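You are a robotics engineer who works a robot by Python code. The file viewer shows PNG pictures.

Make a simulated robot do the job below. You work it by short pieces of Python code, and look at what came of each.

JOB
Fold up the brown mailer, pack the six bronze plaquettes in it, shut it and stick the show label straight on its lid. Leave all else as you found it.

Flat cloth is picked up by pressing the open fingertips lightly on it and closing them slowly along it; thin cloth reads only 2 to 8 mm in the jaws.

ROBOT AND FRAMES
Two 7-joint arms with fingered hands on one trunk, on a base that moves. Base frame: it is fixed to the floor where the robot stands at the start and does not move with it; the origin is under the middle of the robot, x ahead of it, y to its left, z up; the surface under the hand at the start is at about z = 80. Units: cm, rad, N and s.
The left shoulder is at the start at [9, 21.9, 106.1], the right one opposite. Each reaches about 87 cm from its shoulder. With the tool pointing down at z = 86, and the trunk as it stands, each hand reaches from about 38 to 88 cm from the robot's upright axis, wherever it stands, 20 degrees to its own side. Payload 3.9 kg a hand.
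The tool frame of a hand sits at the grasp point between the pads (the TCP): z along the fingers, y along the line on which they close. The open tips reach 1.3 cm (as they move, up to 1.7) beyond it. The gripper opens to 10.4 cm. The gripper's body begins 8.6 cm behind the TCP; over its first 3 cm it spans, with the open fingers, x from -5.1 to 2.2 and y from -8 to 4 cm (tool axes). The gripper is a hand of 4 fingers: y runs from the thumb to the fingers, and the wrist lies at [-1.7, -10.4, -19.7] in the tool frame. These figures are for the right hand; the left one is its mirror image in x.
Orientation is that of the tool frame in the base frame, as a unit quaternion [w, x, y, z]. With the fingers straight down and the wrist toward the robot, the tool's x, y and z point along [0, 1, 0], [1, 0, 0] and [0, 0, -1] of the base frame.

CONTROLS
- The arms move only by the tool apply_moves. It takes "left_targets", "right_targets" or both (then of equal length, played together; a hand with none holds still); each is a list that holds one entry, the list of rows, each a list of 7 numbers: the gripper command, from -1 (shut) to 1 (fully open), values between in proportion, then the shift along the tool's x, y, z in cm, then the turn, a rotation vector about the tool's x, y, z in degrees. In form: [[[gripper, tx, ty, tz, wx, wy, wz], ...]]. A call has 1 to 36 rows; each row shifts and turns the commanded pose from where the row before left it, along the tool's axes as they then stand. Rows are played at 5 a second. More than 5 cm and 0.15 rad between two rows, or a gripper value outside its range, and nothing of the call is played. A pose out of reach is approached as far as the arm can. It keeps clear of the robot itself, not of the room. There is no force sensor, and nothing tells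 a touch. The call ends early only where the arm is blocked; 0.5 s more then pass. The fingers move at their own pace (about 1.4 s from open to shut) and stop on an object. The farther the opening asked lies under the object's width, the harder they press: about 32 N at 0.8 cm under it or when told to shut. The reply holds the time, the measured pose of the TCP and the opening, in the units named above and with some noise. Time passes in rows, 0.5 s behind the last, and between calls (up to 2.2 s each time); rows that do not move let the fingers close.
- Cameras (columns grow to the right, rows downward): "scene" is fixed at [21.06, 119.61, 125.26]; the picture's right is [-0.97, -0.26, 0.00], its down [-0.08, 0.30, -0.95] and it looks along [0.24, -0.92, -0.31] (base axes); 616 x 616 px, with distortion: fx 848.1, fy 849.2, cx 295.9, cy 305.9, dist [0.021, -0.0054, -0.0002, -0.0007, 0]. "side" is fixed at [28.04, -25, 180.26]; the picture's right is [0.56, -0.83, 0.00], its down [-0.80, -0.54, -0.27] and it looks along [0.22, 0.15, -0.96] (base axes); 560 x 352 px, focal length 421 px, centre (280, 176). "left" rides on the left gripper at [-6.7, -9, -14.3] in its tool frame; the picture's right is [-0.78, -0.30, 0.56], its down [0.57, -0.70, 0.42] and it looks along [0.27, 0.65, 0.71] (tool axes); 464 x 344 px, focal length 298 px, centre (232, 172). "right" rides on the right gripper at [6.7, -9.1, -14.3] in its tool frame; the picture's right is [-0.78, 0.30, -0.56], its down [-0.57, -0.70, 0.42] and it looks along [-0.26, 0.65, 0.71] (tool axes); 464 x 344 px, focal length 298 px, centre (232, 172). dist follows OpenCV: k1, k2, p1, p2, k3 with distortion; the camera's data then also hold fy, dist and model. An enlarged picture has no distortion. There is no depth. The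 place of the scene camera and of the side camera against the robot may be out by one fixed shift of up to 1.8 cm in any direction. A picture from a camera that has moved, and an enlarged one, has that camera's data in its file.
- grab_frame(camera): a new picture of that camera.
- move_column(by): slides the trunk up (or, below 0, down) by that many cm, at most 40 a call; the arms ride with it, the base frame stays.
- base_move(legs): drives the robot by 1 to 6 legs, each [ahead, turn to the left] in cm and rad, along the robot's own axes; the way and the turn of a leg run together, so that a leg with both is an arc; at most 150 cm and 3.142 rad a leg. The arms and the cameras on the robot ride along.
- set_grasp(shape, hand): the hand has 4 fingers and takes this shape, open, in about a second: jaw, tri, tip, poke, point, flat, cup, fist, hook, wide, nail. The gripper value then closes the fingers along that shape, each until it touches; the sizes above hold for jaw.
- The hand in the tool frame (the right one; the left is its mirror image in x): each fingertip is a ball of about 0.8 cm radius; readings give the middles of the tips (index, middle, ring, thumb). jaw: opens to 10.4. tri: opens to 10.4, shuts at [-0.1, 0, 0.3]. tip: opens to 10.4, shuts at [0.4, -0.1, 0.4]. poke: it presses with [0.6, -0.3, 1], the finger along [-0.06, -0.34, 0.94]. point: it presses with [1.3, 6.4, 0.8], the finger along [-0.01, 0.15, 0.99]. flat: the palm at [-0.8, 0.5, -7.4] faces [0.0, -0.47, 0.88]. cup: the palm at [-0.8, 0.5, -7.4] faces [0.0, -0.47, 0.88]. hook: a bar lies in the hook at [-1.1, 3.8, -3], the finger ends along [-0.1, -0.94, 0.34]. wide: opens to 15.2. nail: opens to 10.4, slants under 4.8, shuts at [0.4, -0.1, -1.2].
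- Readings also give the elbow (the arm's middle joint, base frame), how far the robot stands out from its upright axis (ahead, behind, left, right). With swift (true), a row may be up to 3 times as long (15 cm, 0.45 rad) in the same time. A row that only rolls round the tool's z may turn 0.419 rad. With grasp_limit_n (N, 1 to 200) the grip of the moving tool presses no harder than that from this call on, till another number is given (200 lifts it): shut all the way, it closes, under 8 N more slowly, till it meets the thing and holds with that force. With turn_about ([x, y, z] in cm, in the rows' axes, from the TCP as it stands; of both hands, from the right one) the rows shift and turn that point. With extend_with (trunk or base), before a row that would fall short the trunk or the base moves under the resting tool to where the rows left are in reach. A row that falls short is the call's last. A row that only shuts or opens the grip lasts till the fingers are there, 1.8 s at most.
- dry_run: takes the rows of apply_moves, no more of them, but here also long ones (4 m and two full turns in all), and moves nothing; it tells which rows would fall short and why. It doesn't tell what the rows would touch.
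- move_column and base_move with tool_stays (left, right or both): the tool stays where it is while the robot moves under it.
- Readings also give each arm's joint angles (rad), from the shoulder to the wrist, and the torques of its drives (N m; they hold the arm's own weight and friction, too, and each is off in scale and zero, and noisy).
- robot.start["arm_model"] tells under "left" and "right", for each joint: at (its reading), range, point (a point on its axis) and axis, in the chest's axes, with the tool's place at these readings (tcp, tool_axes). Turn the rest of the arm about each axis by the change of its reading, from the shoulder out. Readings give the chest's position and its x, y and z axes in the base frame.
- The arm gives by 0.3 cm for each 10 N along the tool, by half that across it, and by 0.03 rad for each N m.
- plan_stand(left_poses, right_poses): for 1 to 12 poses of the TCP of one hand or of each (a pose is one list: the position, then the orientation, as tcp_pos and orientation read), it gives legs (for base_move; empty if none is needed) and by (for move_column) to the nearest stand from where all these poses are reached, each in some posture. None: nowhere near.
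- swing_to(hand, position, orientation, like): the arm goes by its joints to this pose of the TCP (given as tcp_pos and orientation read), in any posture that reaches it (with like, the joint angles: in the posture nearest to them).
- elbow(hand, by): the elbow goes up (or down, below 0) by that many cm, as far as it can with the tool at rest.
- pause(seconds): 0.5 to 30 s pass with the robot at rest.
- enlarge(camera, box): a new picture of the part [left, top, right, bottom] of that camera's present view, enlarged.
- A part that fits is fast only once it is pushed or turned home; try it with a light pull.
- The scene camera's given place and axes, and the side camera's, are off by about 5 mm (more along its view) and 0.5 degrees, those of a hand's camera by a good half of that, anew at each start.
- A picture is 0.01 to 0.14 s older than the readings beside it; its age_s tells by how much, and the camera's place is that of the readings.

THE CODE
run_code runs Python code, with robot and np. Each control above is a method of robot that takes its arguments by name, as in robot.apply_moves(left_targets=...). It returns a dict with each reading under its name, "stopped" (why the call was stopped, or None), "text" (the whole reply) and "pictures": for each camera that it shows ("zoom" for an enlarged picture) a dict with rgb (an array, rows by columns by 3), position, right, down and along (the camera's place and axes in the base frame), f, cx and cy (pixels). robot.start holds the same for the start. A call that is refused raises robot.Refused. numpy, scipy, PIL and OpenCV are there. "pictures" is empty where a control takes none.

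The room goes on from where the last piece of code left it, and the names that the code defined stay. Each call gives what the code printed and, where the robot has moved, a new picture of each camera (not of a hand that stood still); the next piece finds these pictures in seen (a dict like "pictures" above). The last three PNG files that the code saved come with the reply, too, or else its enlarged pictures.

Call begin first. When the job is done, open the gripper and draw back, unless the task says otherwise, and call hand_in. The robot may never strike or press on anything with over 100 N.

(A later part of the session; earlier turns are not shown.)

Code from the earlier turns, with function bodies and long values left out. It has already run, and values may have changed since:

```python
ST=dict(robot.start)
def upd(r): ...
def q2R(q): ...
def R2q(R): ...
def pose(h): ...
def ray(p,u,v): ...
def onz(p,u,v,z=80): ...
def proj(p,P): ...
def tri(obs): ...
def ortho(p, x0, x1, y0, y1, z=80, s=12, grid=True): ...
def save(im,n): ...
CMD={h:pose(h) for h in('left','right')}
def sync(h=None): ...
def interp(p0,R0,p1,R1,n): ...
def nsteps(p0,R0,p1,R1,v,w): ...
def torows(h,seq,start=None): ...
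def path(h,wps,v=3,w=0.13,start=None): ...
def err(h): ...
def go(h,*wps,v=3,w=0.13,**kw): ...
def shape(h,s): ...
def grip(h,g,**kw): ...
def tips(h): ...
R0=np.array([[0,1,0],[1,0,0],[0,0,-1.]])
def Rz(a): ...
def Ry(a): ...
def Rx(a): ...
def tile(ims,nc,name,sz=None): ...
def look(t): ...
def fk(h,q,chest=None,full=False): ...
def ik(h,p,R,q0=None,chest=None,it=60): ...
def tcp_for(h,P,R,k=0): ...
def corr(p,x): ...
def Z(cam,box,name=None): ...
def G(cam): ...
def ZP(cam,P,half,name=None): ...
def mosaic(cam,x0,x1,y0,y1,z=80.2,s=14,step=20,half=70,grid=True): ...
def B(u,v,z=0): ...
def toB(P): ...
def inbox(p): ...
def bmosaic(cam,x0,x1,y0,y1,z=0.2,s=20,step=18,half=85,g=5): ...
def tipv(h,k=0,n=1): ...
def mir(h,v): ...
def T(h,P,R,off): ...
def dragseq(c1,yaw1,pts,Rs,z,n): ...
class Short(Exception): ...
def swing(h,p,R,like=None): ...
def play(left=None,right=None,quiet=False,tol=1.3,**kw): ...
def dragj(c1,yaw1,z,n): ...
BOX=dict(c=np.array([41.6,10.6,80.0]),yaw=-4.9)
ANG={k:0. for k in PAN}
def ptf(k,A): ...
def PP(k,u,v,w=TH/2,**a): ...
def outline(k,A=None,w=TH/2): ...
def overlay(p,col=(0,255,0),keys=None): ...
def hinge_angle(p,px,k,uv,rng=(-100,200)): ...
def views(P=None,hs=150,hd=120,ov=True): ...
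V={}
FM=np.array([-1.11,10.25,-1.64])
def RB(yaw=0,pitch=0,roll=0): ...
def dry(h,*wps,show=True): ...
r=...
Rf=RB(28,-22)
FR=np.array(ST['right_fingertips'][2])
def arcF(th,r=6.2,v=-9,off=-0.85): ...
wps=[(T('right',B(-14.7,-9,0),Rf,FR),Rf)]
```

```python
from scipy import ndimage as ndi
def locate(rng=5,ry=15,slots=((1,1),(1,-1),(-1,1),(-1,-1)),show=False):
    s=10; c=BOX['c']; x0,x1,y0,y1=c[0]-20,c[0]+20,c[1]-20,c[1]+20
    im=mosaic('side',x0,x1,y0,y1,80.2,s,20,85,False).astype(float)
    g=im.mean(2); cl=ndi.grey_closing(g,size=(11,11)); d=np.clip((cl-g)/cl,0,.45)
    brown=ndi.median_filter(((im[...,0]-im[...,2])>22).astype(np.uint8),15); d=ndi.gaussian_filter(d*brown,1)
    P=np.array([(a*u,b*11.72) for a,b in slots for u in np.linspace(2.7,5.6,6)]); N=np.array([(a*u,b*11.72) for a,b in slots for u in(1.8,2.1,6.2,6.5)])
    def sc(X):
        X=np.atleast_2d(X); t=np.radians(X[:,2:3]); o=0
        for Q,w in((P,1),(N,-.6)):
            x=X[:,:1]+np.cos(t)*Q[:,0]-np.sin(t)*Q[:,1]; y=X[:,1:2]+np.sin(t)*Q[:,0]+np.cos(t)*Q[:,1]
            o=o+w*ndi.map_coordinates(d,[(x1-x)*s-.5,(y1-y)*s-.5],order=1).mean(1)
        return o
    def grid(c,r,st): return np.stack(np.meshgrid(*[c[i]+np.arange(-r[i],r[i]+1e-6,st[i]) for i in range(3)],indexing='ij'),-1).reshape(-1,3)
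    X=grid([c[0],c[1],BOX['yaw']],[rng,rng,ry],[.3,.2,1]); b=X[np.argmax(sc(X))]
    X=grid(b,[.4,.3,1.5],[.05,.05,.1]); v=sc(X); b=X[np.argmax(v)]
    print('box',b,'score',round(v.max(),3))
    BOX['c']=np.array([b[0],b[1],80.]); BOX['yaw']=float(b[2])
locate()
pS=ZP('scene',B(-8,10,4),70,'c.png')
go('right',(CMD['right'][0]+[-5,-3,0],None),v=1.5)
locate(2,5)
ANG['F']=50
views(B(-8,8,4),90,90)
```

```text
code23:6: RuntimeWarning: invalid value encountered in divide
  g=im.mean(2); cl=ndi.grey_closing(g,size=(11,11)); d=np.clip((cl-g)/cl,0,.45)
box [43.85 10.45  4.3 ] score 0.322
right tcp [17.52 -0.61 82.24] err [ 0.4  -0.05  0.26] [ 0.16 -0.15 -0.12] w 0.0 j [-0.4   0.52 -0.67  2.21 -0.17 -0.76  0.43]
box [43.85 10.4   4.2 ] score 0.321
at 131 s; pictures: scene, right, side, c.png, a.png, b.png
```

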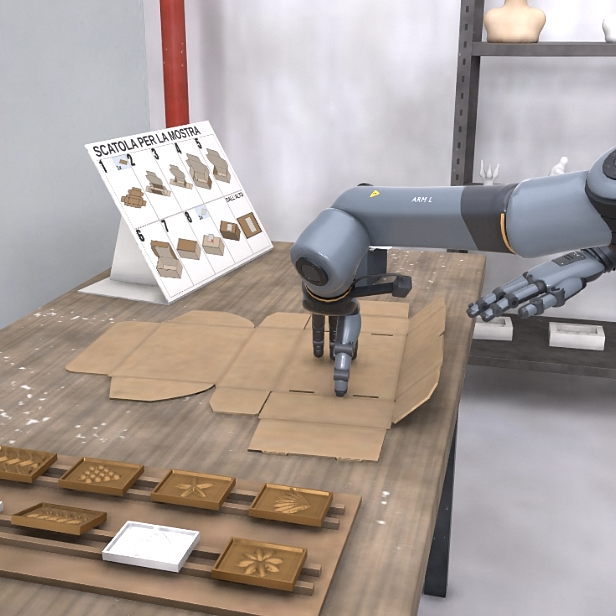

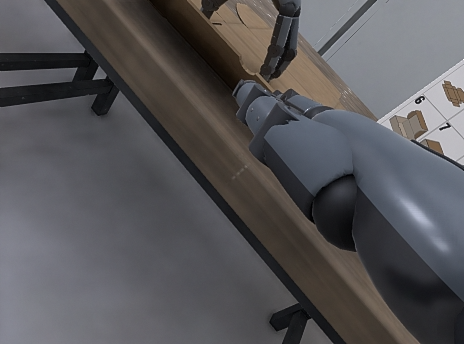

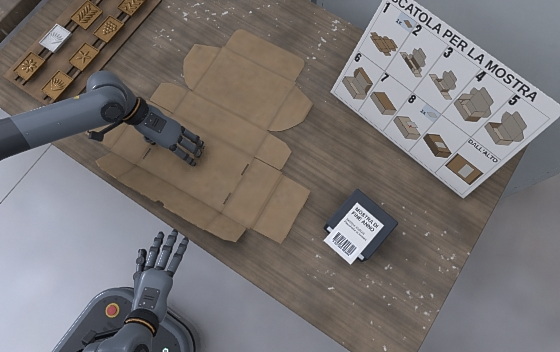

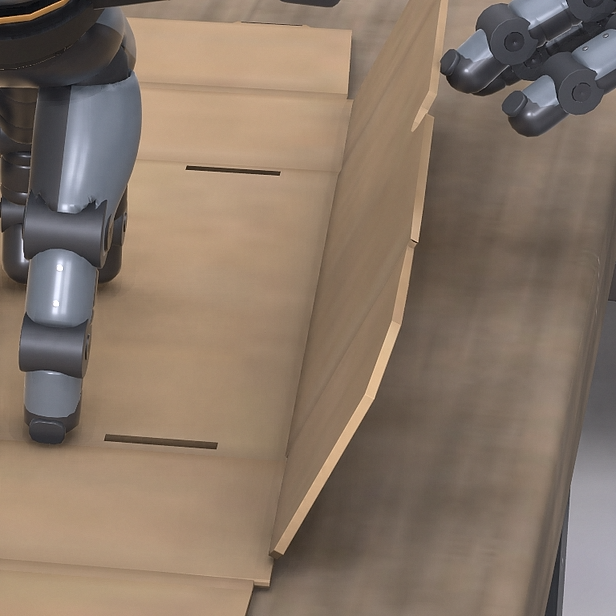

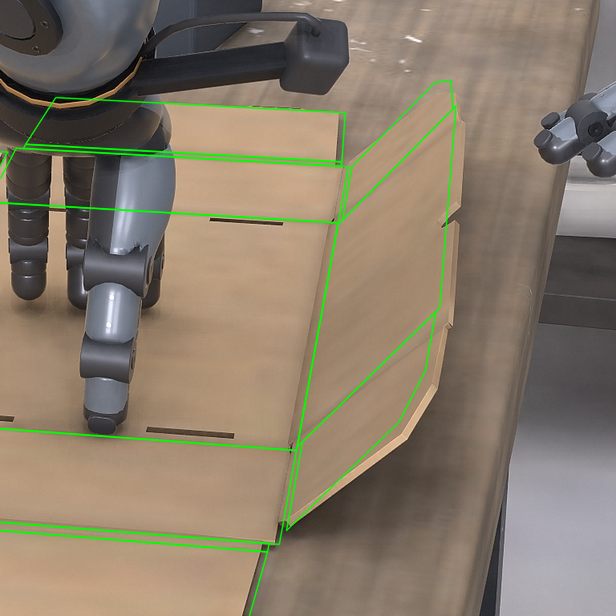

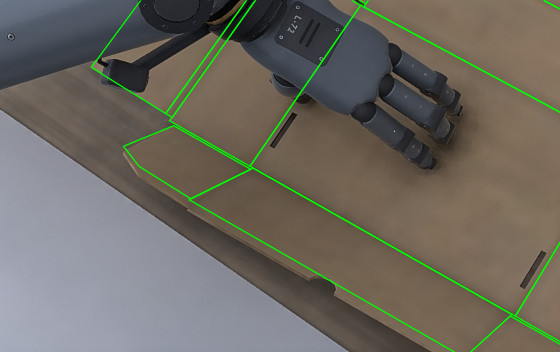

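```python
ANG['F']=45
RH=RB(-80,-1.5)
go('left',(CMD['left'][0]+[0,0,2.5],None),(B(0.5,0,3),RH),(B(0.5,0,1.6),RH),v=2,quiet=True); go('left',(B(0.5,0,0.5),RH),v=0.6)
print(toB(tips('left')),ST['left_fingertips'])
Rf=RB(20,-12)
go('right',(T('right',B(-18,-2,4),Rf,FR),Rf),(T('right',arcF(38,v=-2),Rf,FR),Rf),v=2)
wps=[]
for th in range(48,113,8):
    R=RB(20,-12+ max(0,th-70)/45*15); wps.append((T('right',arcF(th,v=-2),R,FR),R))
go('right',*wps,v=1.5)
print(toB(tips('right')), np.array(ST['right_joint torques']))
pS=ZP('scene',B(-8,10,4),70,'c.png')
go('right',(T('right',arcF(75,v=-2),R,FR),R),v=1.5)
print(np.array(ST['right_joint torques']))
locate(3,8)
ANG['F']=85
views(B(-8,8,4),90,90)
```

```text
left tcp [44.17 10.41 81.24] err [-0.18 -0.03  0.74] [-0.39 -0.55  0.28] w 9.22 j [ 0.97  0.29 -0.88  0.83  1.48 -0.94 -0.95]
[[ 0.11 -6.    1.27]
 [ 2.48 -5.62  1.06]
 [ 4.78 -5.27  1.36]
 [-0.79  5.95  0.84]] [[-1.28, 5.85, 0.17], [1.12, 5.89, 0.4], [3.45, 5.97, 0.12], [-0.03, -6.08, 0.19]]
right tcp [21.2   7.35 78.85] err [0.42 0.08 0.03] [-0.05 -0.38 -0.32] w 0.0 j [-0.24  0.27 -0.76  1.93 -0.3  -0.77  0.45]
right tcp [27.09  7.3  84.39] err [ 0.14 -0.16  0.2 ] [ 0.03 -0.09 -0.12] w 0.0 j [ 0.12  0.2  -0.68  1.9   0.04 -1.27  0.35]
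[[ -8.43   3.09   6.55]
 [ -6.63   0.75   5.92]
 [ -6.33  -2.12   6.68]
 [-12.92   3.92   8.87]] [ 9.78 -2.39  2.38 12.28 -1.32  1.09  0.05]
right tcp [23.21  7.1  84.01] err [ 0.22 -0.07  0.2 ] [ 0.06 -0.25 -0.28] w 0.0 j [ 0.    0.23 -0.73  2.01 -0.03 -1.27  0.36]
[ 6.84 -2.62  1.3  11.94 -0.98  0.48 -0.02]
box [44.1  10.35  4.4 ] score 0.319
at 148 s; pictures: scene, right, left, side, c.png, a.png, b.png
```

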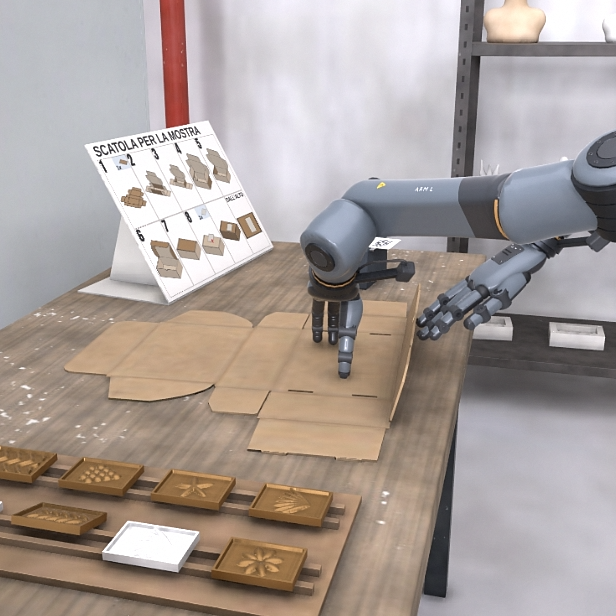

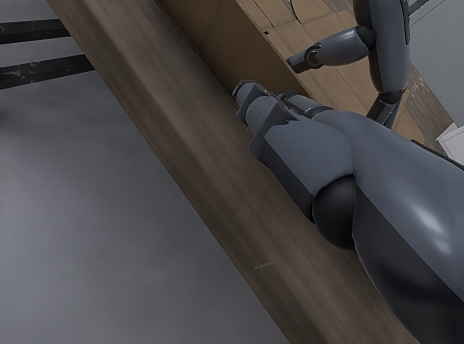

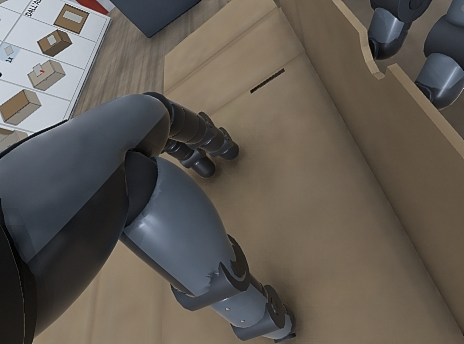

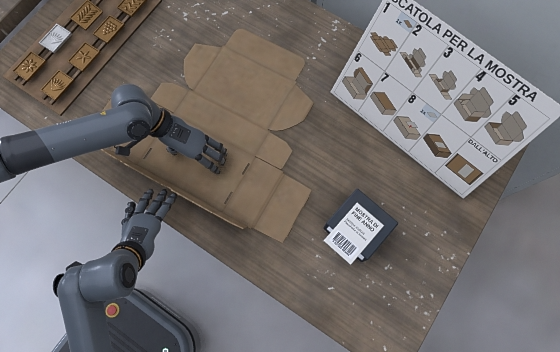

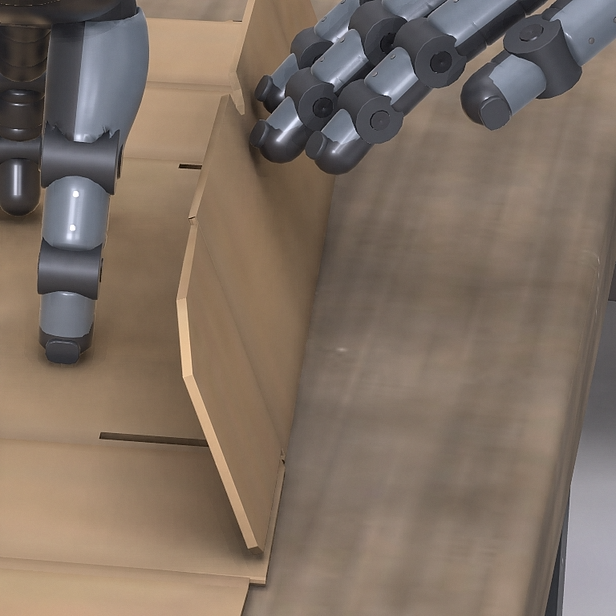

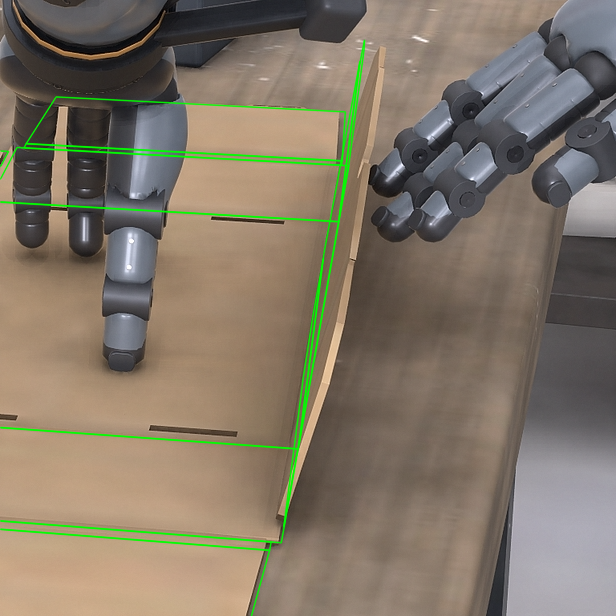

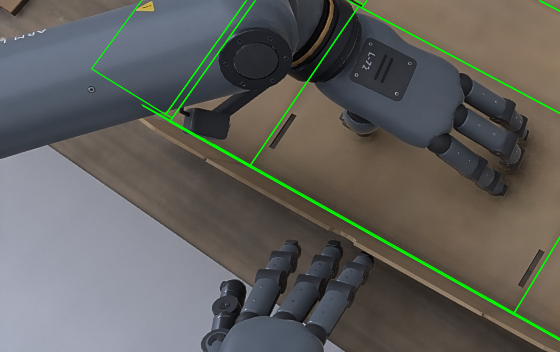

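```python
print(hinge_angle(pS,(192,217),'F',(-15.7,12.1)),hinge_angle(V['scene'],(353,260),'F',(-15.7,12.1)))
wps=[]
for th in list(range(90,131,8))+[133]:
    R=RB(20,-5+ (th-90)/45*12); wps.append((T('right',arcF(th,r=5.9,v=-2),R,FR),R))
go('right',*wps,v=1.5)
print(toB(tips('right')), np.array(ST['right_joint torques']))
pS=ZP('scene',B(-8,10,4),70,'c.png')
go('right',(T('right',arcF(110,v=-2),R,FR),R),(T('right',arcF(65,v=-2),R,FR),R),v=1.5)
locate(2,4)
ANG['F']=90
views(B(-8,8,4),90,90)
```

```text
(np.float64(113.0), np.float64(6.076009379018074)) (np.float64(77.0), np.float64(0.42728777748331814))
right tcp [29.17  7.27 84.02] err [ 0.19 -0.17  0.19] [ 0.22 -0.37 -0.29] w 0.0 j [ 0.25  0.24 -0.69  1.8   0.15 -1.32  0.39]
[[ -6.47   3.04   5.48]
 [ -4.7    0.69   4.9 ]
 [ -4.55  -2.24   5.36]
 [-10.79   3.95   8.08]] [10.03 -1.22  3.18 10.51 -1.31  0.83  0.15]
right tcp [22.52  6.71 84.05] err [ 0.34 -0.21  0.01] [ 0.09 -0.15 -0.29] w 0.0 j [ 0.08  0.29 -0.76  2.02  0.05 -1.36  0.43]
box [44.   10.35  4.7 ] score 0.307
at 158 s; pictures: scene, right, side, c.png, a.png, b.png
```

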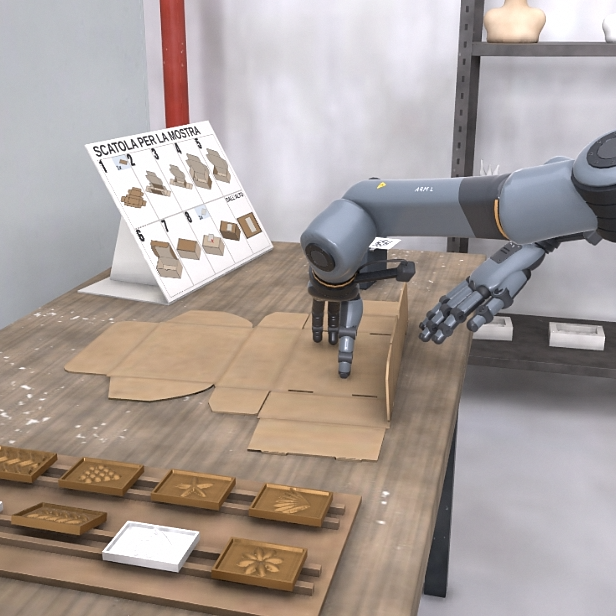

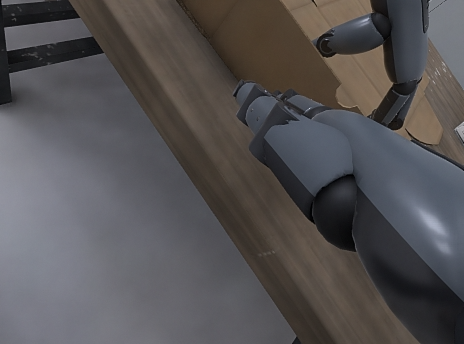

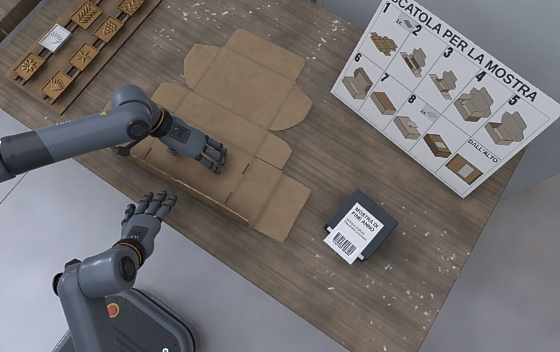

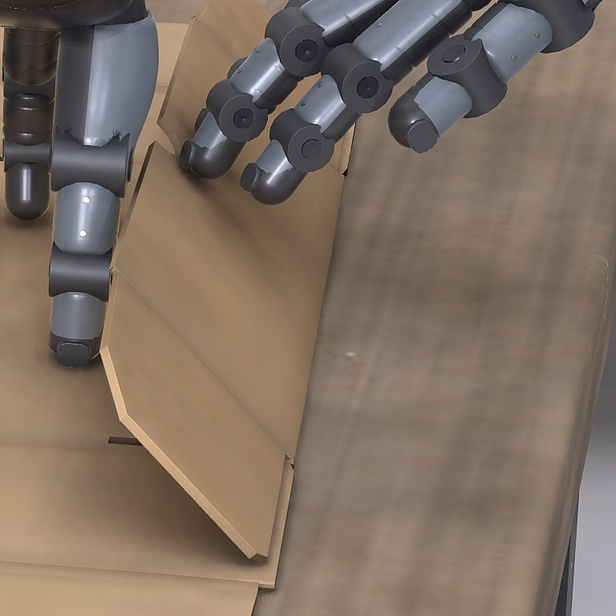

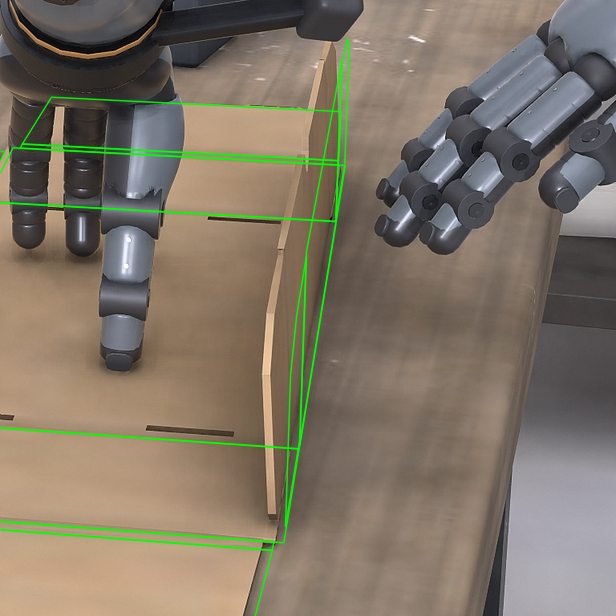

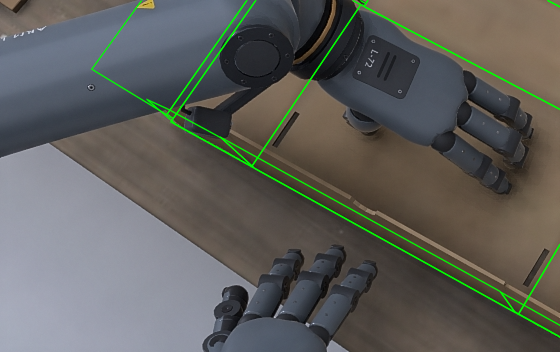

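```python
ANG['F']=95
play(left=path('left',[(CMD['left'][0]+[0,0,12],None),([38,34,104],RB(-30,0))],3),right=path('right',[(CMD['right'][0]+[0,-5,10],None),([28,-10,102],RB(15,0))],3))
shape('right','jaw'); shape('left','flat')
def chest_at(x,y,z,hd=0): return (np.array([x,y,z],float),Rz(hd))
SEEDS=[[0.3,0.9,-0.6,1.8,0.4,-1.0,0.7],[0.9,0.5,-0.8,1.0,1.5,-1.0,-1.0],[0.3,0.4,-0.8,1.6,-0.3,-0.8,0.5],[0.6,1.0,-0.3,1.5,1.5,-1.2,0.]]
def bestik(h,p,R,ch=None,seeds=SEEDS):
    o=[ik(h,p,R,s,ch,40) for s in seeds]
    return max(o,key=lambda r:(min(r[3],.5)-r[1]-r[2]*.2))
def rep(h,p,R,ch=None):
    r=bestik(h,p,R,ch); return f"{h[0]} q={r[0]} e={r[1]:.1f},{r[2]:.0f} m={r[3]:.2f}"
sv=dict(BOX); BOX=dict(c=np.array([40,10.35,80.]),yaw=4.7)
for ch in [chest_at(-12,10,118),chest_at(-8,10,114),chest_at(-8,10,120)]:
    print(ch[0])
    for yaw in(-60,-80):
        R=RB(yaw,-20); print(rep('left',T('left',B(21,13.5,2),R,FM),R,ch)); print(rep('left',T('left',B(7,13.5,13),R,FM),R,ch))
    print(rep('right',B(-8,-3,5),RB(0,0),ch)); print(rep('right',B(-11.5,-3,4),RB(0,-15),ch))
BOX=sv
views(B(0,0,4),150,120)
```

```text
left tcp [ 37.9   34.28 103.87] err [-0.1   0.28 -0.13] [ 0.28 -0.23  0.14] w 9.68 j [ 0.59  1.24 -0.55  2.01  1.14 -1.09  0.38]
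right tcp [ 28.09 -10.16 102.32] err [ 0.09 -0.16  0.32] [-0.07 -0.09 -0.32] w 0.0 j [ 0.2   0.42 -0.16  2.31  0.48 -1.71  0.2 ]
[-12.  10. 118.]
l q=[ 0.48  0.64 -0.34  1.25  1.56 -0.92 -1.06] e=0.0,0 m=1.04
l q=[ 0.01  1.   -0.16  2.1   1.49 -0.84 -0.59] e=0.0,0 m=0.42
l q=[ 0.9   0.48 -0.2   0.49  1.59 -1.37 -1.63] e=1.7,0 m=0.46
l q=[ 0.28  0.89 -0.16  1.73  1.78 -1.25 -1.04] e=0.0,0 m=0.76
r q=[ 0.01  0.16 -0.78  2.16 -0.3  -1.56  0.67] e=0.0,0 m=0.35
r q=[-0.26  0.28 -0.91  2.23 -0.66 -1.2   0.81] e=0.0,0 m=0.28
[ -8.  10. 114.]
l q=[ 0.52  1.06 -0.71  1.57  1.91 -0.62 -0.94] e=0.0,0 m=0.95
l q=[-0.14  1.07 -0.01  2.28  1.52 -0.86 -0.5 ] e=0.0,0 m=0.23
l q=[ 0.7   0.73 -0.45  1.01  1.88 -1.25 -1.39] e=0.0,0 m=0.76
l q=[ 0.17  1.08 -0.12  1.94  1.92 -1.15 -0.96] e=0.0,0 m=0.58
r q=[-0.12  0.01 -0.82  2.29 -0.46 -1.66  0.51] e=0.0,0 m=0.22
r q=[-0.38  0.24 -0.99  2.38 -0.77 -1.26  0.71] e=0.0,0 m=0.13
[ -8.  10. 120.]
l q=[ 0.34  0.68 -0.34  1.4   1.56 -0.87 -1.04] e=0.0,0 m=1.08
l q=[-0.15  1.01 -0.13  2.19  1.47 -0.79 -0.62] e=0.0,0 m=0.32
l q=[ 0.75  0.58 -0.37  0.71  1.78 -1.29 -1.59] e=0.0,0 m=0.67
l q=[ 0.12  0.91 -0.12  1.86  1.78 -1.2  -1.05] e=0.0,0 m=0.65
r q=[-0.15  0.16 -0.85  2.21 -0.41 -1.49  0.66] e=0.0,0 m=0.30
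r q=[-0.36  0.36 -0.98  2.25 -0.77 -1.13  0.92] e=0.0,0 m=0.26
at 170 s; pictures: scene, right, left, side, a.png, b.png
```

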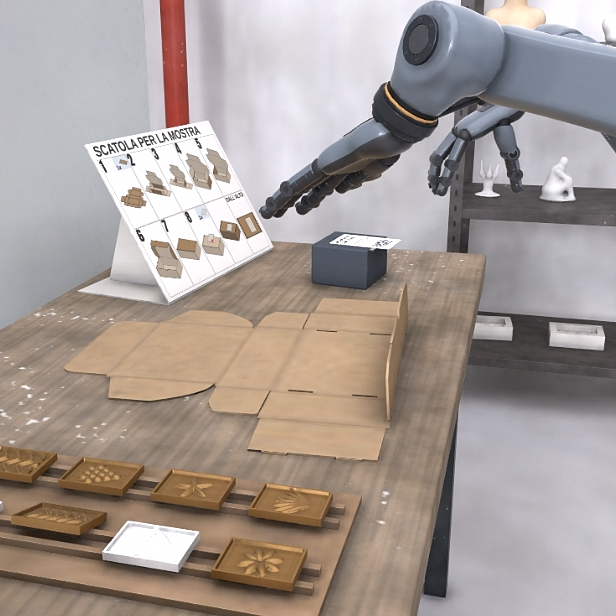

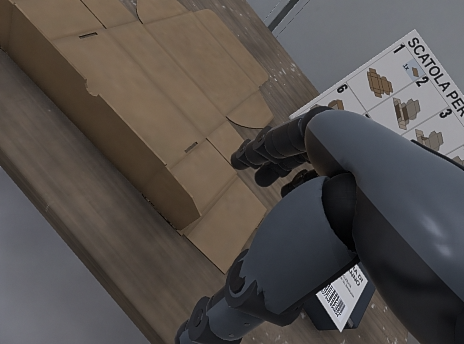

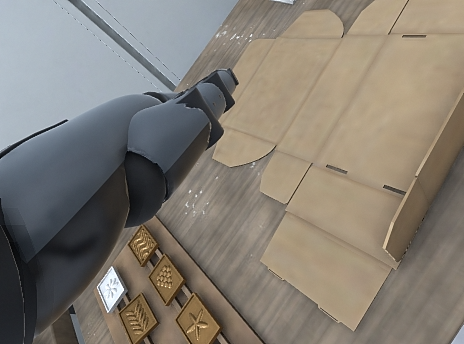

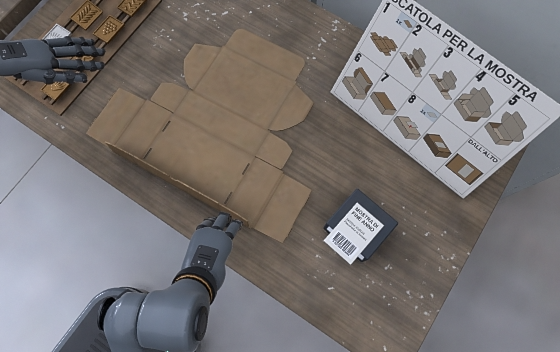

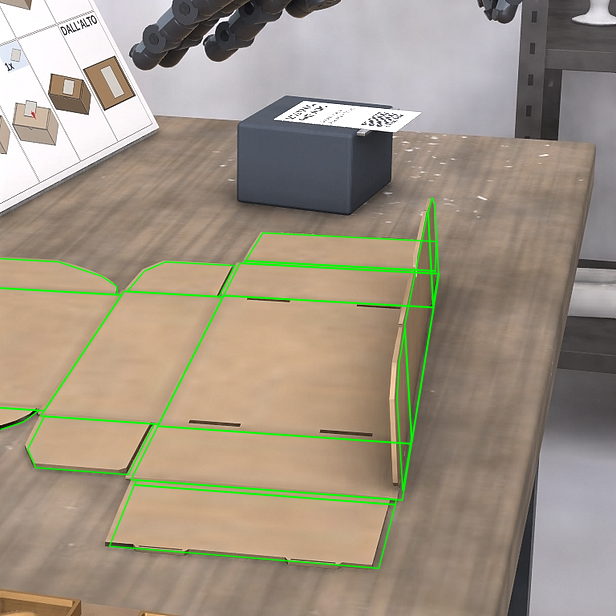

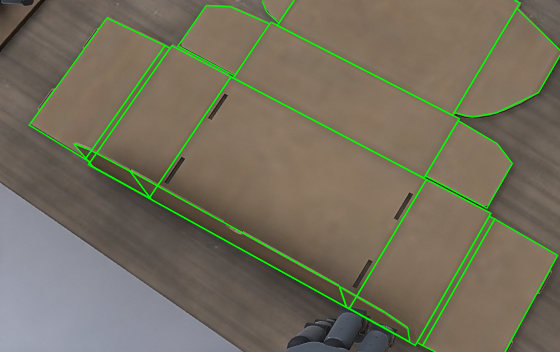

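```python
upd(robot.base_move(legs=[[11,0]])); upd(robot.move_column(by=-4)); sync()
print(ST['robot x, y, heading'],ST['chest position'])
locate(1,2)
Rp=RB(0,3)
go('right',(B(-7.4,-2.5,14),Rp,0.2),v=3)
go('right',(B(-7.4,-2.5,5.4),Rp,0.2),v=2)
grip('right',-1,grasp_limit_n=15)
print(toB(tips('right')))
wps=[]
for a in range(5,41,5):
    th=np.radians(95-a); rr=5.4-min(a,10)*0.03
    wps.append((B(-7.85-rr*np.cos(th),-2.5,rr*np.sin(th)),RB(0,3-a*0.45)))
go('right',*wps,v=0.6)
views(B(8,0,4),200,150)
```

```text
[-11.49, 9.99, -0.01] [-11.23, 9.74, 120.72]
box [44.   10.35  4.2 ] score 0.381
right tcp [36.91  7.08 93.94] err [ 0.11 -0.23 -0.06] [-0.13 -0.17 -0.22] w 6.27 j [ 0.35  0.23 -0.74  2.13 -0.01 -1.79  0.79]
right tcp [36.85  7.28 85.39] err [ 0.05 -0.03 -0.01] [-0.14 -0.01 -0.22] w 6.27 j [ 0.24  0.29 -0.82  2.01 -0.07 -1.55  0.85]
right tcp [36.85  7.3  85.44] err [ 0.05 -0.01  0.04] [-0.13 -0.17 -0.06] w 0.02 j [ 0.24  0.29 -0.82  2.01 -0.07 -1.55  0.85]
[[-7.1  -1.87  5.02]
 [-6.97 -3.59  5.03]
 [-6.99 -5.52  5.28]
 [-8.49 -2.53  5.22]]
right tcp [33.7   7.08 84.7 ] err [0.26 0.01 0.52] [ 0.22 -0.86 -0.  ] w 0.02 j [ 0.02  0.43 -0.98  2.1  -0.52 -1.23  1.06]
at 186 s; pictures: scene, right, left, side, a.png, b.png
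```

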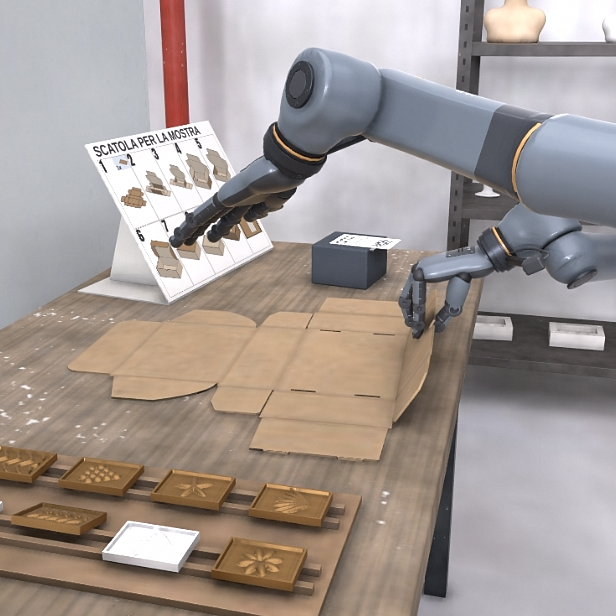

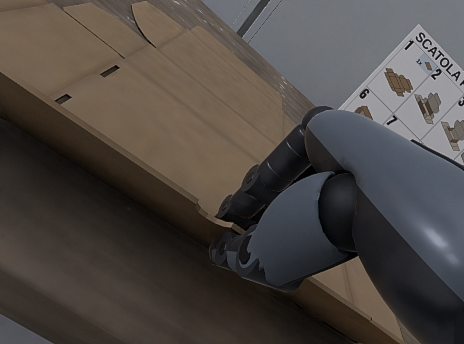

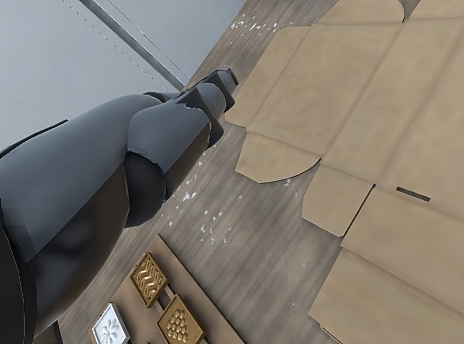

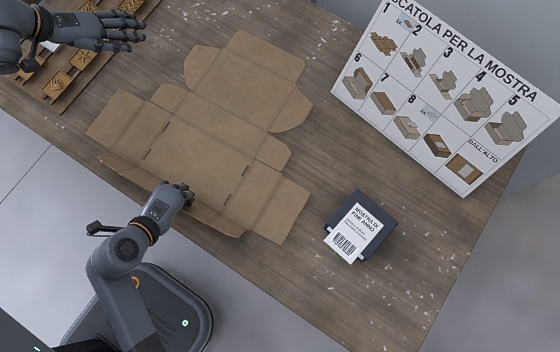

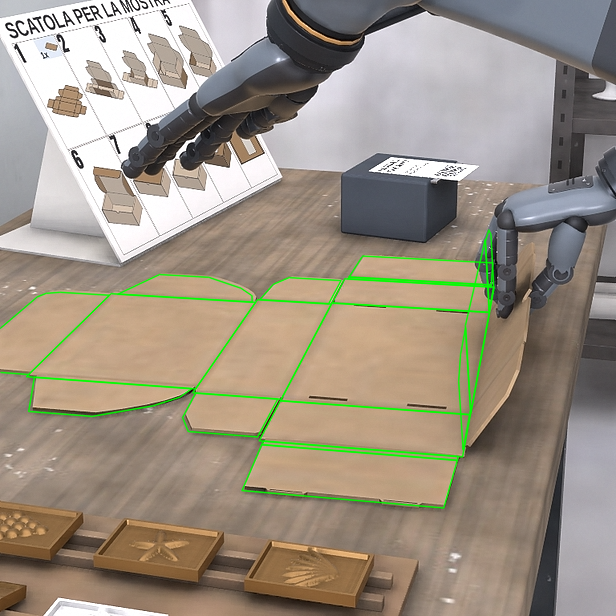

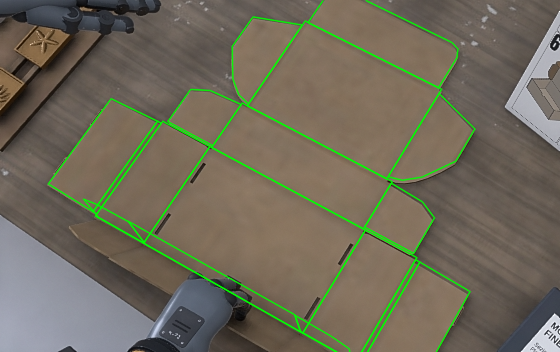

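```python
go('right',*wps[::-1][1:],(B(-7.4,-2.5,5.4),RB(0,3)),v=0.8)
wps=[]
piv=np.array([38.5,0]); d0=np.array([-7.4,5.4])-piv
for a in range(2,25,2):
    t=np.radians(a); d=np.array([d0[0]*np.cos(t)+d0[1]*np.sin(t),-d0[0]*np.sin(t)+d0[1]*np.cos(t)])+piv
    wps.append((B(d[0],-2.5,d[1]),RB(0,3+a*0.35)))
print(rep('right',*wps[-1])); LIFT=wps
go('right',*wps,v=1.8)
views(B(12,0,8),220,150,ov=False)
```

```text
right tcp [36.96  7.31 85.2 ] err [ 0.16 -0.   -0.2 ] [ 0.04 -0.16  0.26] w 0.02 j [ 0.23  0.29 -0.81  2.01 -0.07 -1.54  0.84]
r q=[ 1.3   0.86 -1.14  2.03  1.09 -1.52  1.33] e=0.0,0 m=0.48
right tcp [ 43.1    7.55 103.52] err [ 0.15 -0.22 -0.08] [ 0.11 -0.02  0.19] w 0.02 j [ 0.79  0.26 -0.57  1.91  0.43 -1.99  0.85]
at 191 s; pictures: scene, right, side, a.png, b.png
```

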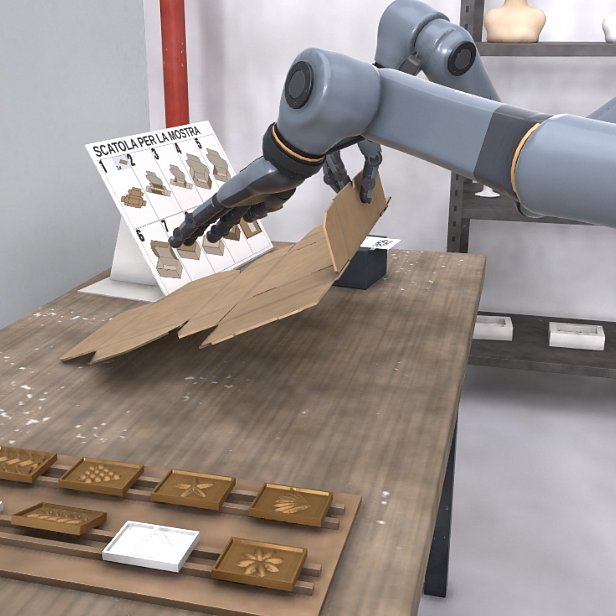

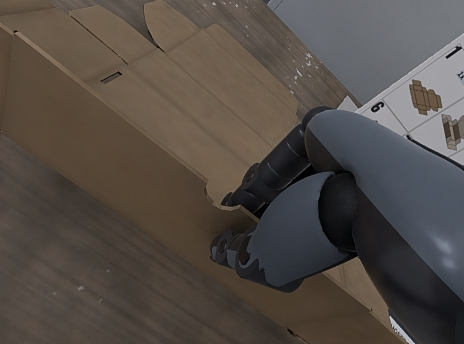

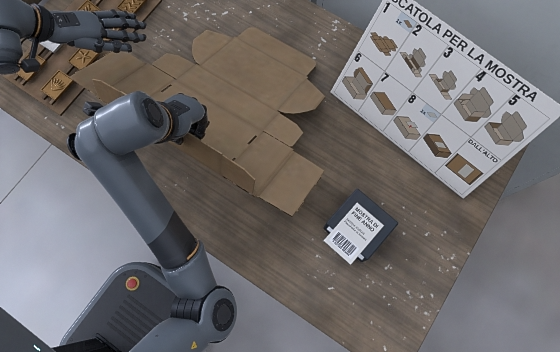

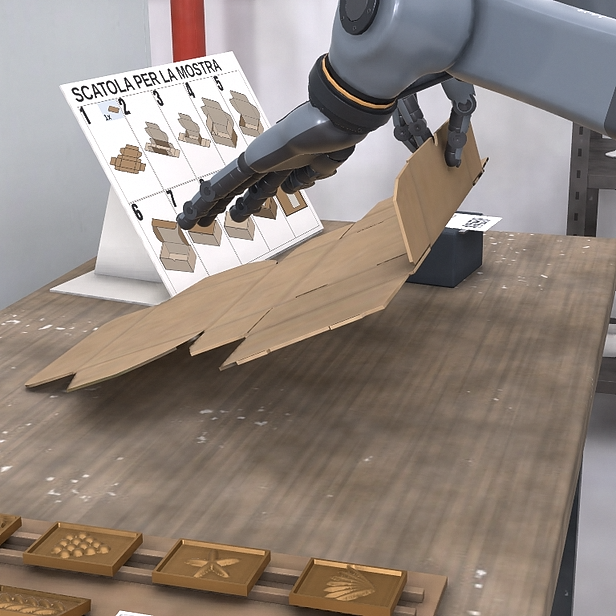

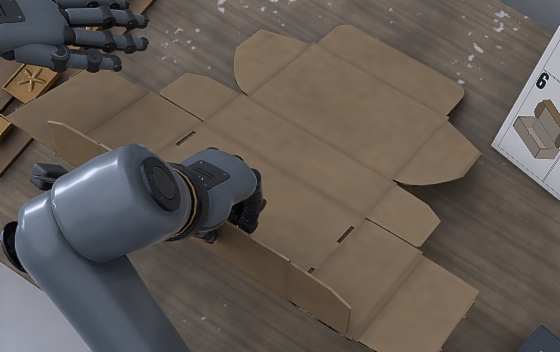

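```python
print(toB(tri([(V['scene'],68,389),(V['side'],262,29)])[0]),toB(tri([(V['scene'],191,354),(V['side'],187,73)])[0]),toB(tri([(V['scene'],25,386),(V['side'],337,26)])[0]))
pl=toB(CMD['right'][0]); 
BOX=dict(c=np.array([40,10,80.]),yaw=18)
grip('right',-1,grasp_limit_n=200,quiet=True)
go('right',(B(*pl)-[0,0,1],RB(0,5)),v=0.6,w=0.04)
views(B(14,5,8),200,150,ov=False)
```

```text
[31.4  15.69  4.08] [18.37 18.08  9.21] [39.25  8.27  0.73]
right tcp [ 39.74   7.17 102.48] err [ 0.14 -0.07 -0.12] [-0.07  0.24  0.  ] w 0.02 j [ 0.65  0.34 -0.6   2.14  0.44 -1.88  0.69]
at 193 s; pictures: scene, right, side, a.png, b.png
```

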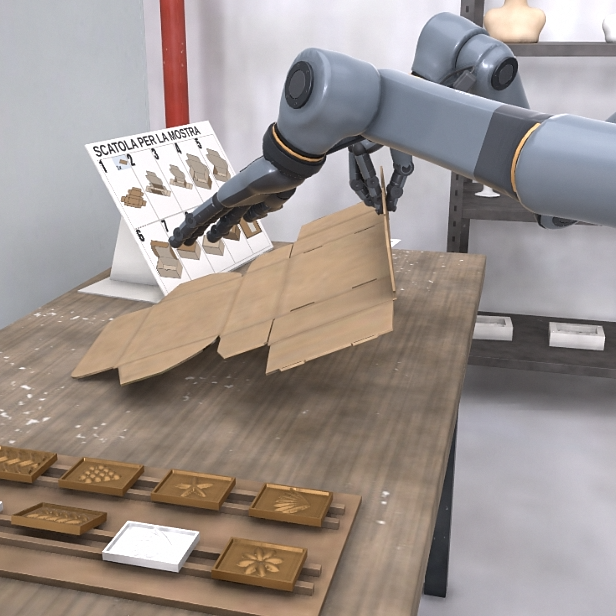

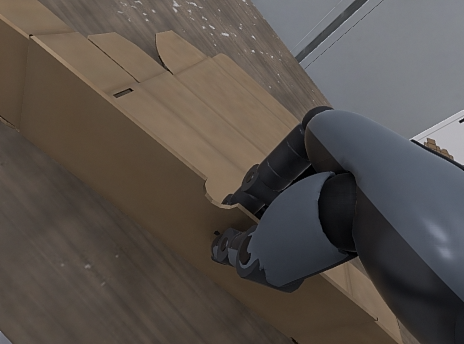

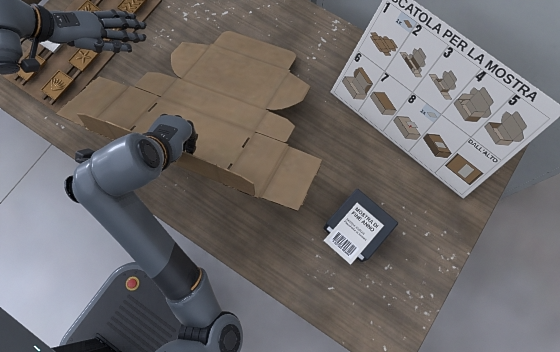

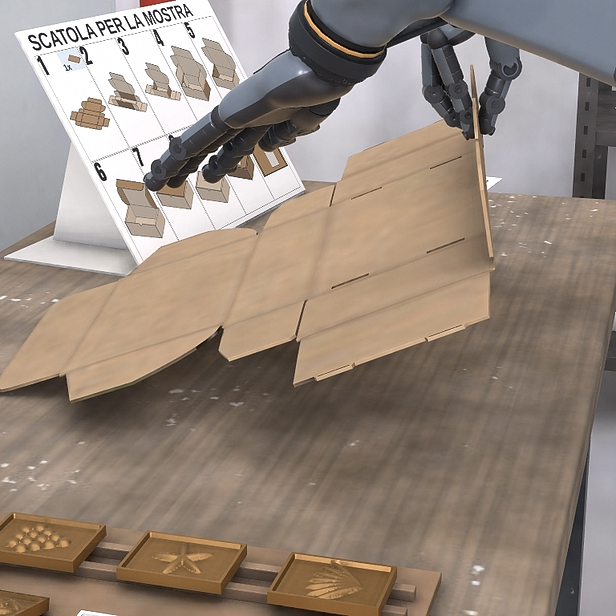

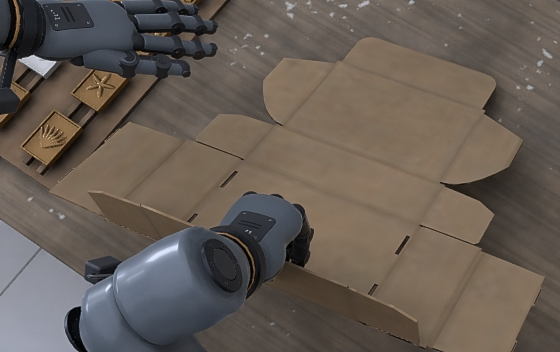

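```python
def T2(a,b): 
    P,e=tri([(V['scene'],*a),(V['side'],*b)]); return P,round(max(e),2)
for n,a,b in[('dust front',(71,400),(284,58)),('dust root',(221,328),(281,125)),('ear corner',(229,361),(218,114)),('side corner',(295,385),(129,122)),('lid corner',(66,374),(343,62))]:
    P,e=T2(a,b); print(n,P,toB(P),e)
print(ST['left_fingertips'])
for yaw in(-70,-80):
    R=RB(yaw,-22); print(rep('left',T('left',B(23,12,1.5),R,FM),R))
```

```text
dust front [67.96 32.1  83.21] [33.42 12.38  3.21] 0.04
dust root [57.99 23.84 87.36] [21.38  7.6   7.36] 0.02
ear corner [54.57 31.54 87.72] [20.51 15.98  7.72] 0.01
side corner [46.85 39.21 89.62] [15.54 25.66  9.62] 0.01
lid corner [72.15 25.09 82.38] [35.24  4.41  2.38] 0.19
[[-1.5, 9.18, -2.0], [1.16, 10.6, -2.02], [3.91, 9.65, -2.4], [-4.12, 5.66, -4.72]]
l q=[ 0.34  0.65 -0.26  1.28  1.61 -0.87 -1.15] e=0.0,0 m=1.05
l q=[ 0.94  0.89 -1.8   0.82  0.34  0.86  0.91] e=0.0,0 m=0.77
at 193 s; pictures: none, as the robot has not moved
```

```python
BOX=dict(c=np.array([41,11,80.]),yaw=9)
def RW(yaw=0,pitch=0,roll=0): return Rz(yaw)@Ry(pitch)@Rx(roll)@R0
for ch in [chest_at(-5,10,120),chest_at(-5,10,114),chest_at(-2,10,120),chest_at(-7,10,114,-12),chest_at(-6,10,118,-12)]:
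    print(ch[0])
    R=RW(-72,-22); print(rep('left',T('left',[62,26,81.6],R,FM),R,ch))
    print(rep('right',CMD['right'][0],RW(14,0),ch)); print(rep('right',[33.5,7,85.4],RW(12,0),ch))
```

```text
[ -5.  10. 120.]
l q=[ 0.96  0.81 -1.81  0.68  0.22  1.04  0.94] e=0.0,0 m=0.65
r q=[ 0.6   0.5  -0.74  2.42  0.38 -1.92  0.95] e=0.0,0 m=0.09
r q=[-0.18  0.21 -0.87  2.28 -0.35 -1.47  0.57] e=0.0,0 m=0.23
[ -5.  10. 114.]
l q=[ 0.6   0.77 -0.41  1.13  1.89 -1.18 -1.35] e=0.0,0 m=0.83
r q=[ 1.09  0.96 -0.87  2.49  0.95 -1.69  1.34] e=0.0,0 m=0.02
r q=[-0.16  0.04 -0.85  2.36 -0.41 -1.65  0.41] e=0.0,0 m=0.15
[ -2.  10. 120.]
l q=[ 0.48  0.68 -0.33  1.11  1.8  -1.18 -1.45] e=0.0,0 m=0.83
r q=[ 0.38  0.15 -0.72  2.43 -0.   -1.99  0.63] e=1.7,4 m=0.02
r q=[-0.29  0.21 -0.92  2.33 -0.45 -1.44  0.54] e=0.0,0 m=0.18
[ -7.  10. 114.]
l q=[ 0.92  1.26 -1.75  1.08  0.26  0.94  0.93] e=0.0,0 m=0.81
r q=[ 1.2   0.65 -0.96  2.25  0.89 -1.64  1.19] e=0.0,0 m=0.27
r q=[ 0.19  0.13 -0.95  2.21 -0.15 -1.66  0.59] e=0.0,0 m=0.30
[ -6.  10. 118.]
l q=[ 0.31  0.77 -0.04  1.15  1.77 -1.25 -1.42] e=0.0,0 m=0.76
r q=[ 0.99  0.54 -0.94  2.26  0.67 -1.72  1.1 ] e=0.0,0 m=0.25
r q=[ 0.08  0.17 -0.99  2.17 -0.21 -1.54  0.59] e=0.0,0 m=0.34
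at 193 s; pictures: none, as the robot has not moved
```

```python
go('left',([42,46,106],RW(-30,0)),quiet=True)
go('right',(None,RW(14,1)),w=0.04,quiet=True)
keep=CMD['right']
r=upd(robot.base_move(legs=[[0,-0.21],[5,0]],tool_stays='right')); print(r['stopped'],ST['robot x, y, heading'],ST['chest position'],err('right'))
r=upd(robot.move_column(by=-2.5,tool_stays='right')); print(r['stopped'],err('right')); sync()
FML=np.array([-1.15,10.5,-1.95])
Rl=RW(-74,-22)
Pin=np.array([62.3,26.0,81.6]); dirn=Rz(-74)@np.array([1,0,0])
W=[(T('left',Pin-9*dirn+[0,0,14],RW(-70,-10),FML),RW(-70,-10)),(T('left',Pin-8*dirn+[0,0,1.5],Rl,FML),Rl)]
dry('left',*W,(T('left',Pin,Rl,FML),Rl))
go('left',*W,v=2.5)
print(tips('left'))
views([60,25,86],130,110,ov=False)
```

```text
None [-6.69, 8.47, -0.219] [-6.27, 8.85, 120.81] (array([ 0.23, -0.08, -0.06]), array([-0.22,  0.12,  0.06]))
None (array([ 0.26, -0.08, -0.04]), array([-0.22,  0.12,  0.13]))
every row is in reach
left fingertips at the last pose, as now bent (base frame): [[59.4, 26.4, 81.0], [62.3, 25.9, 81.5], [64.8, 27.6, 81.5], [55.8, 29.9, 82.1]]
left tcp [56.43 41.84 76.95] err [-0.08 -0.19 -0.41] [-0.11 -0.06  0.05] w 0.01 j [ 0.38  0.91 -0.09  0.87  1.96 -1.4  -1.64]
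[[57.13 33.98 82.26]
 [60.05 33.45 82.81]
 [62.41 35.2  82.81]
 [53.43 37.37 83.45]]
at 205 s; pictures: scene, right, left, side, a.png, b.png
```

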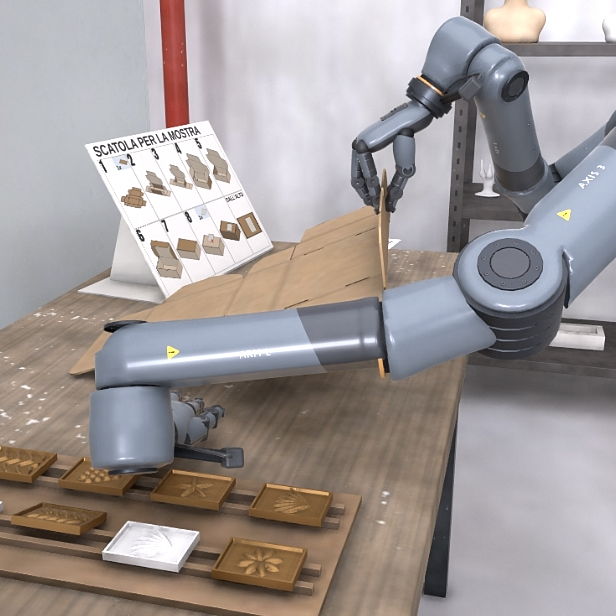

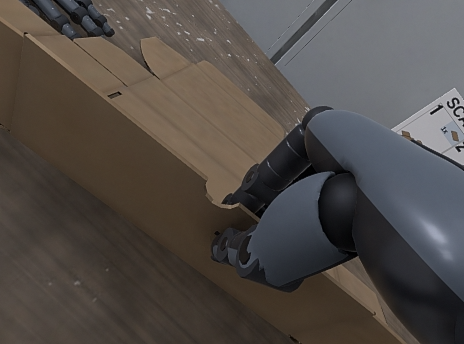

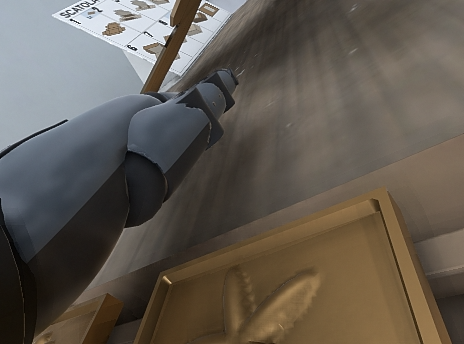

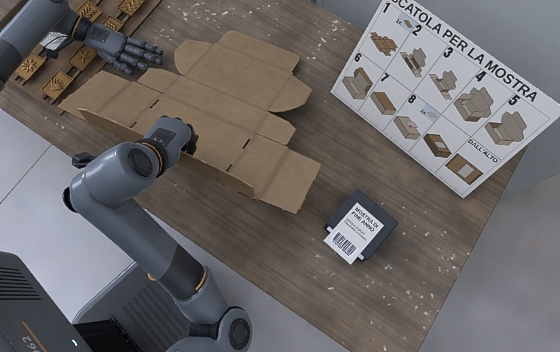

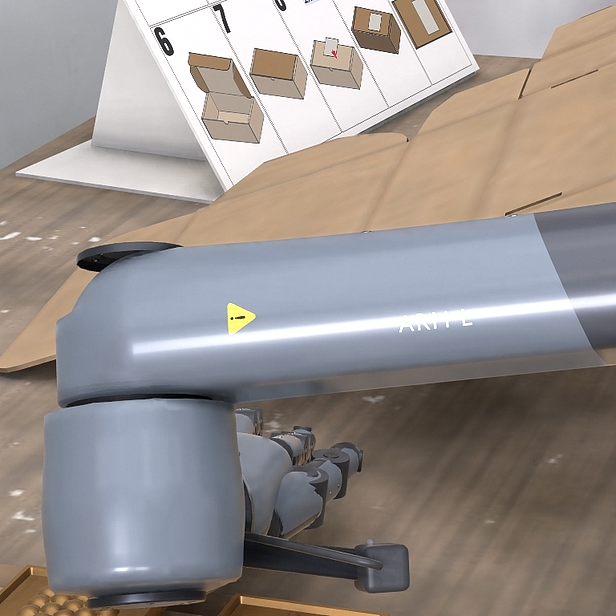

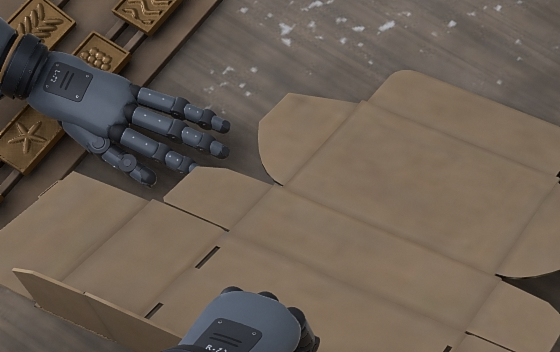

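```python
go('left',(T('left',Pin+[0,0,0.7],Rl,FML),Rl),v=1.2)
print(tips('left'))
pr=CMD['right'][0].copy()
play(right=path('right',[([36.3,6.6,94],RW(12,2)),([34.5,6.2,86.2],RW(11,3))],1.2),left=path('left',[(CMD['left'][0]+[0,0,0.5],None),(CMD['left'][0]+[0,0,1.5],None)],0.12))
views([52,20,84],150,130,ov=False)
```

```text
left tcp [58.72 34.21 76.36] err [ 0.01 -0.13 -0.2 ] [-0.13  0.05  0.03] w 0.01 j [ 0.39  0.85 -0.17  1.    1.92 -1.26 -1.52]
[[59.43 26.35 81.67]
 [62.35 25.82 82.22]
 [64.71 27.57 82.21]
 [55.73 29.74 82.87]]
left tcp [58.78 34.19 77.85] err [ 0.07 -0.15 -0.21] [-0.11 -0.06  0.05] w 0.01 j [ 0.38  0.87 -0.16  1.06  1.93 -1.26 -1.49]
right tcp [34.54  6.21 86.04] err [ 0.04  0.01 -0.16] [-0.03 -0.07  0.12] w 0.02 j [ 0.46  0.41 -1.13  2.18  0.11 -1.58  0.96]
at 210 s; pictures: scene, right, left, side, a.png, b.png
```

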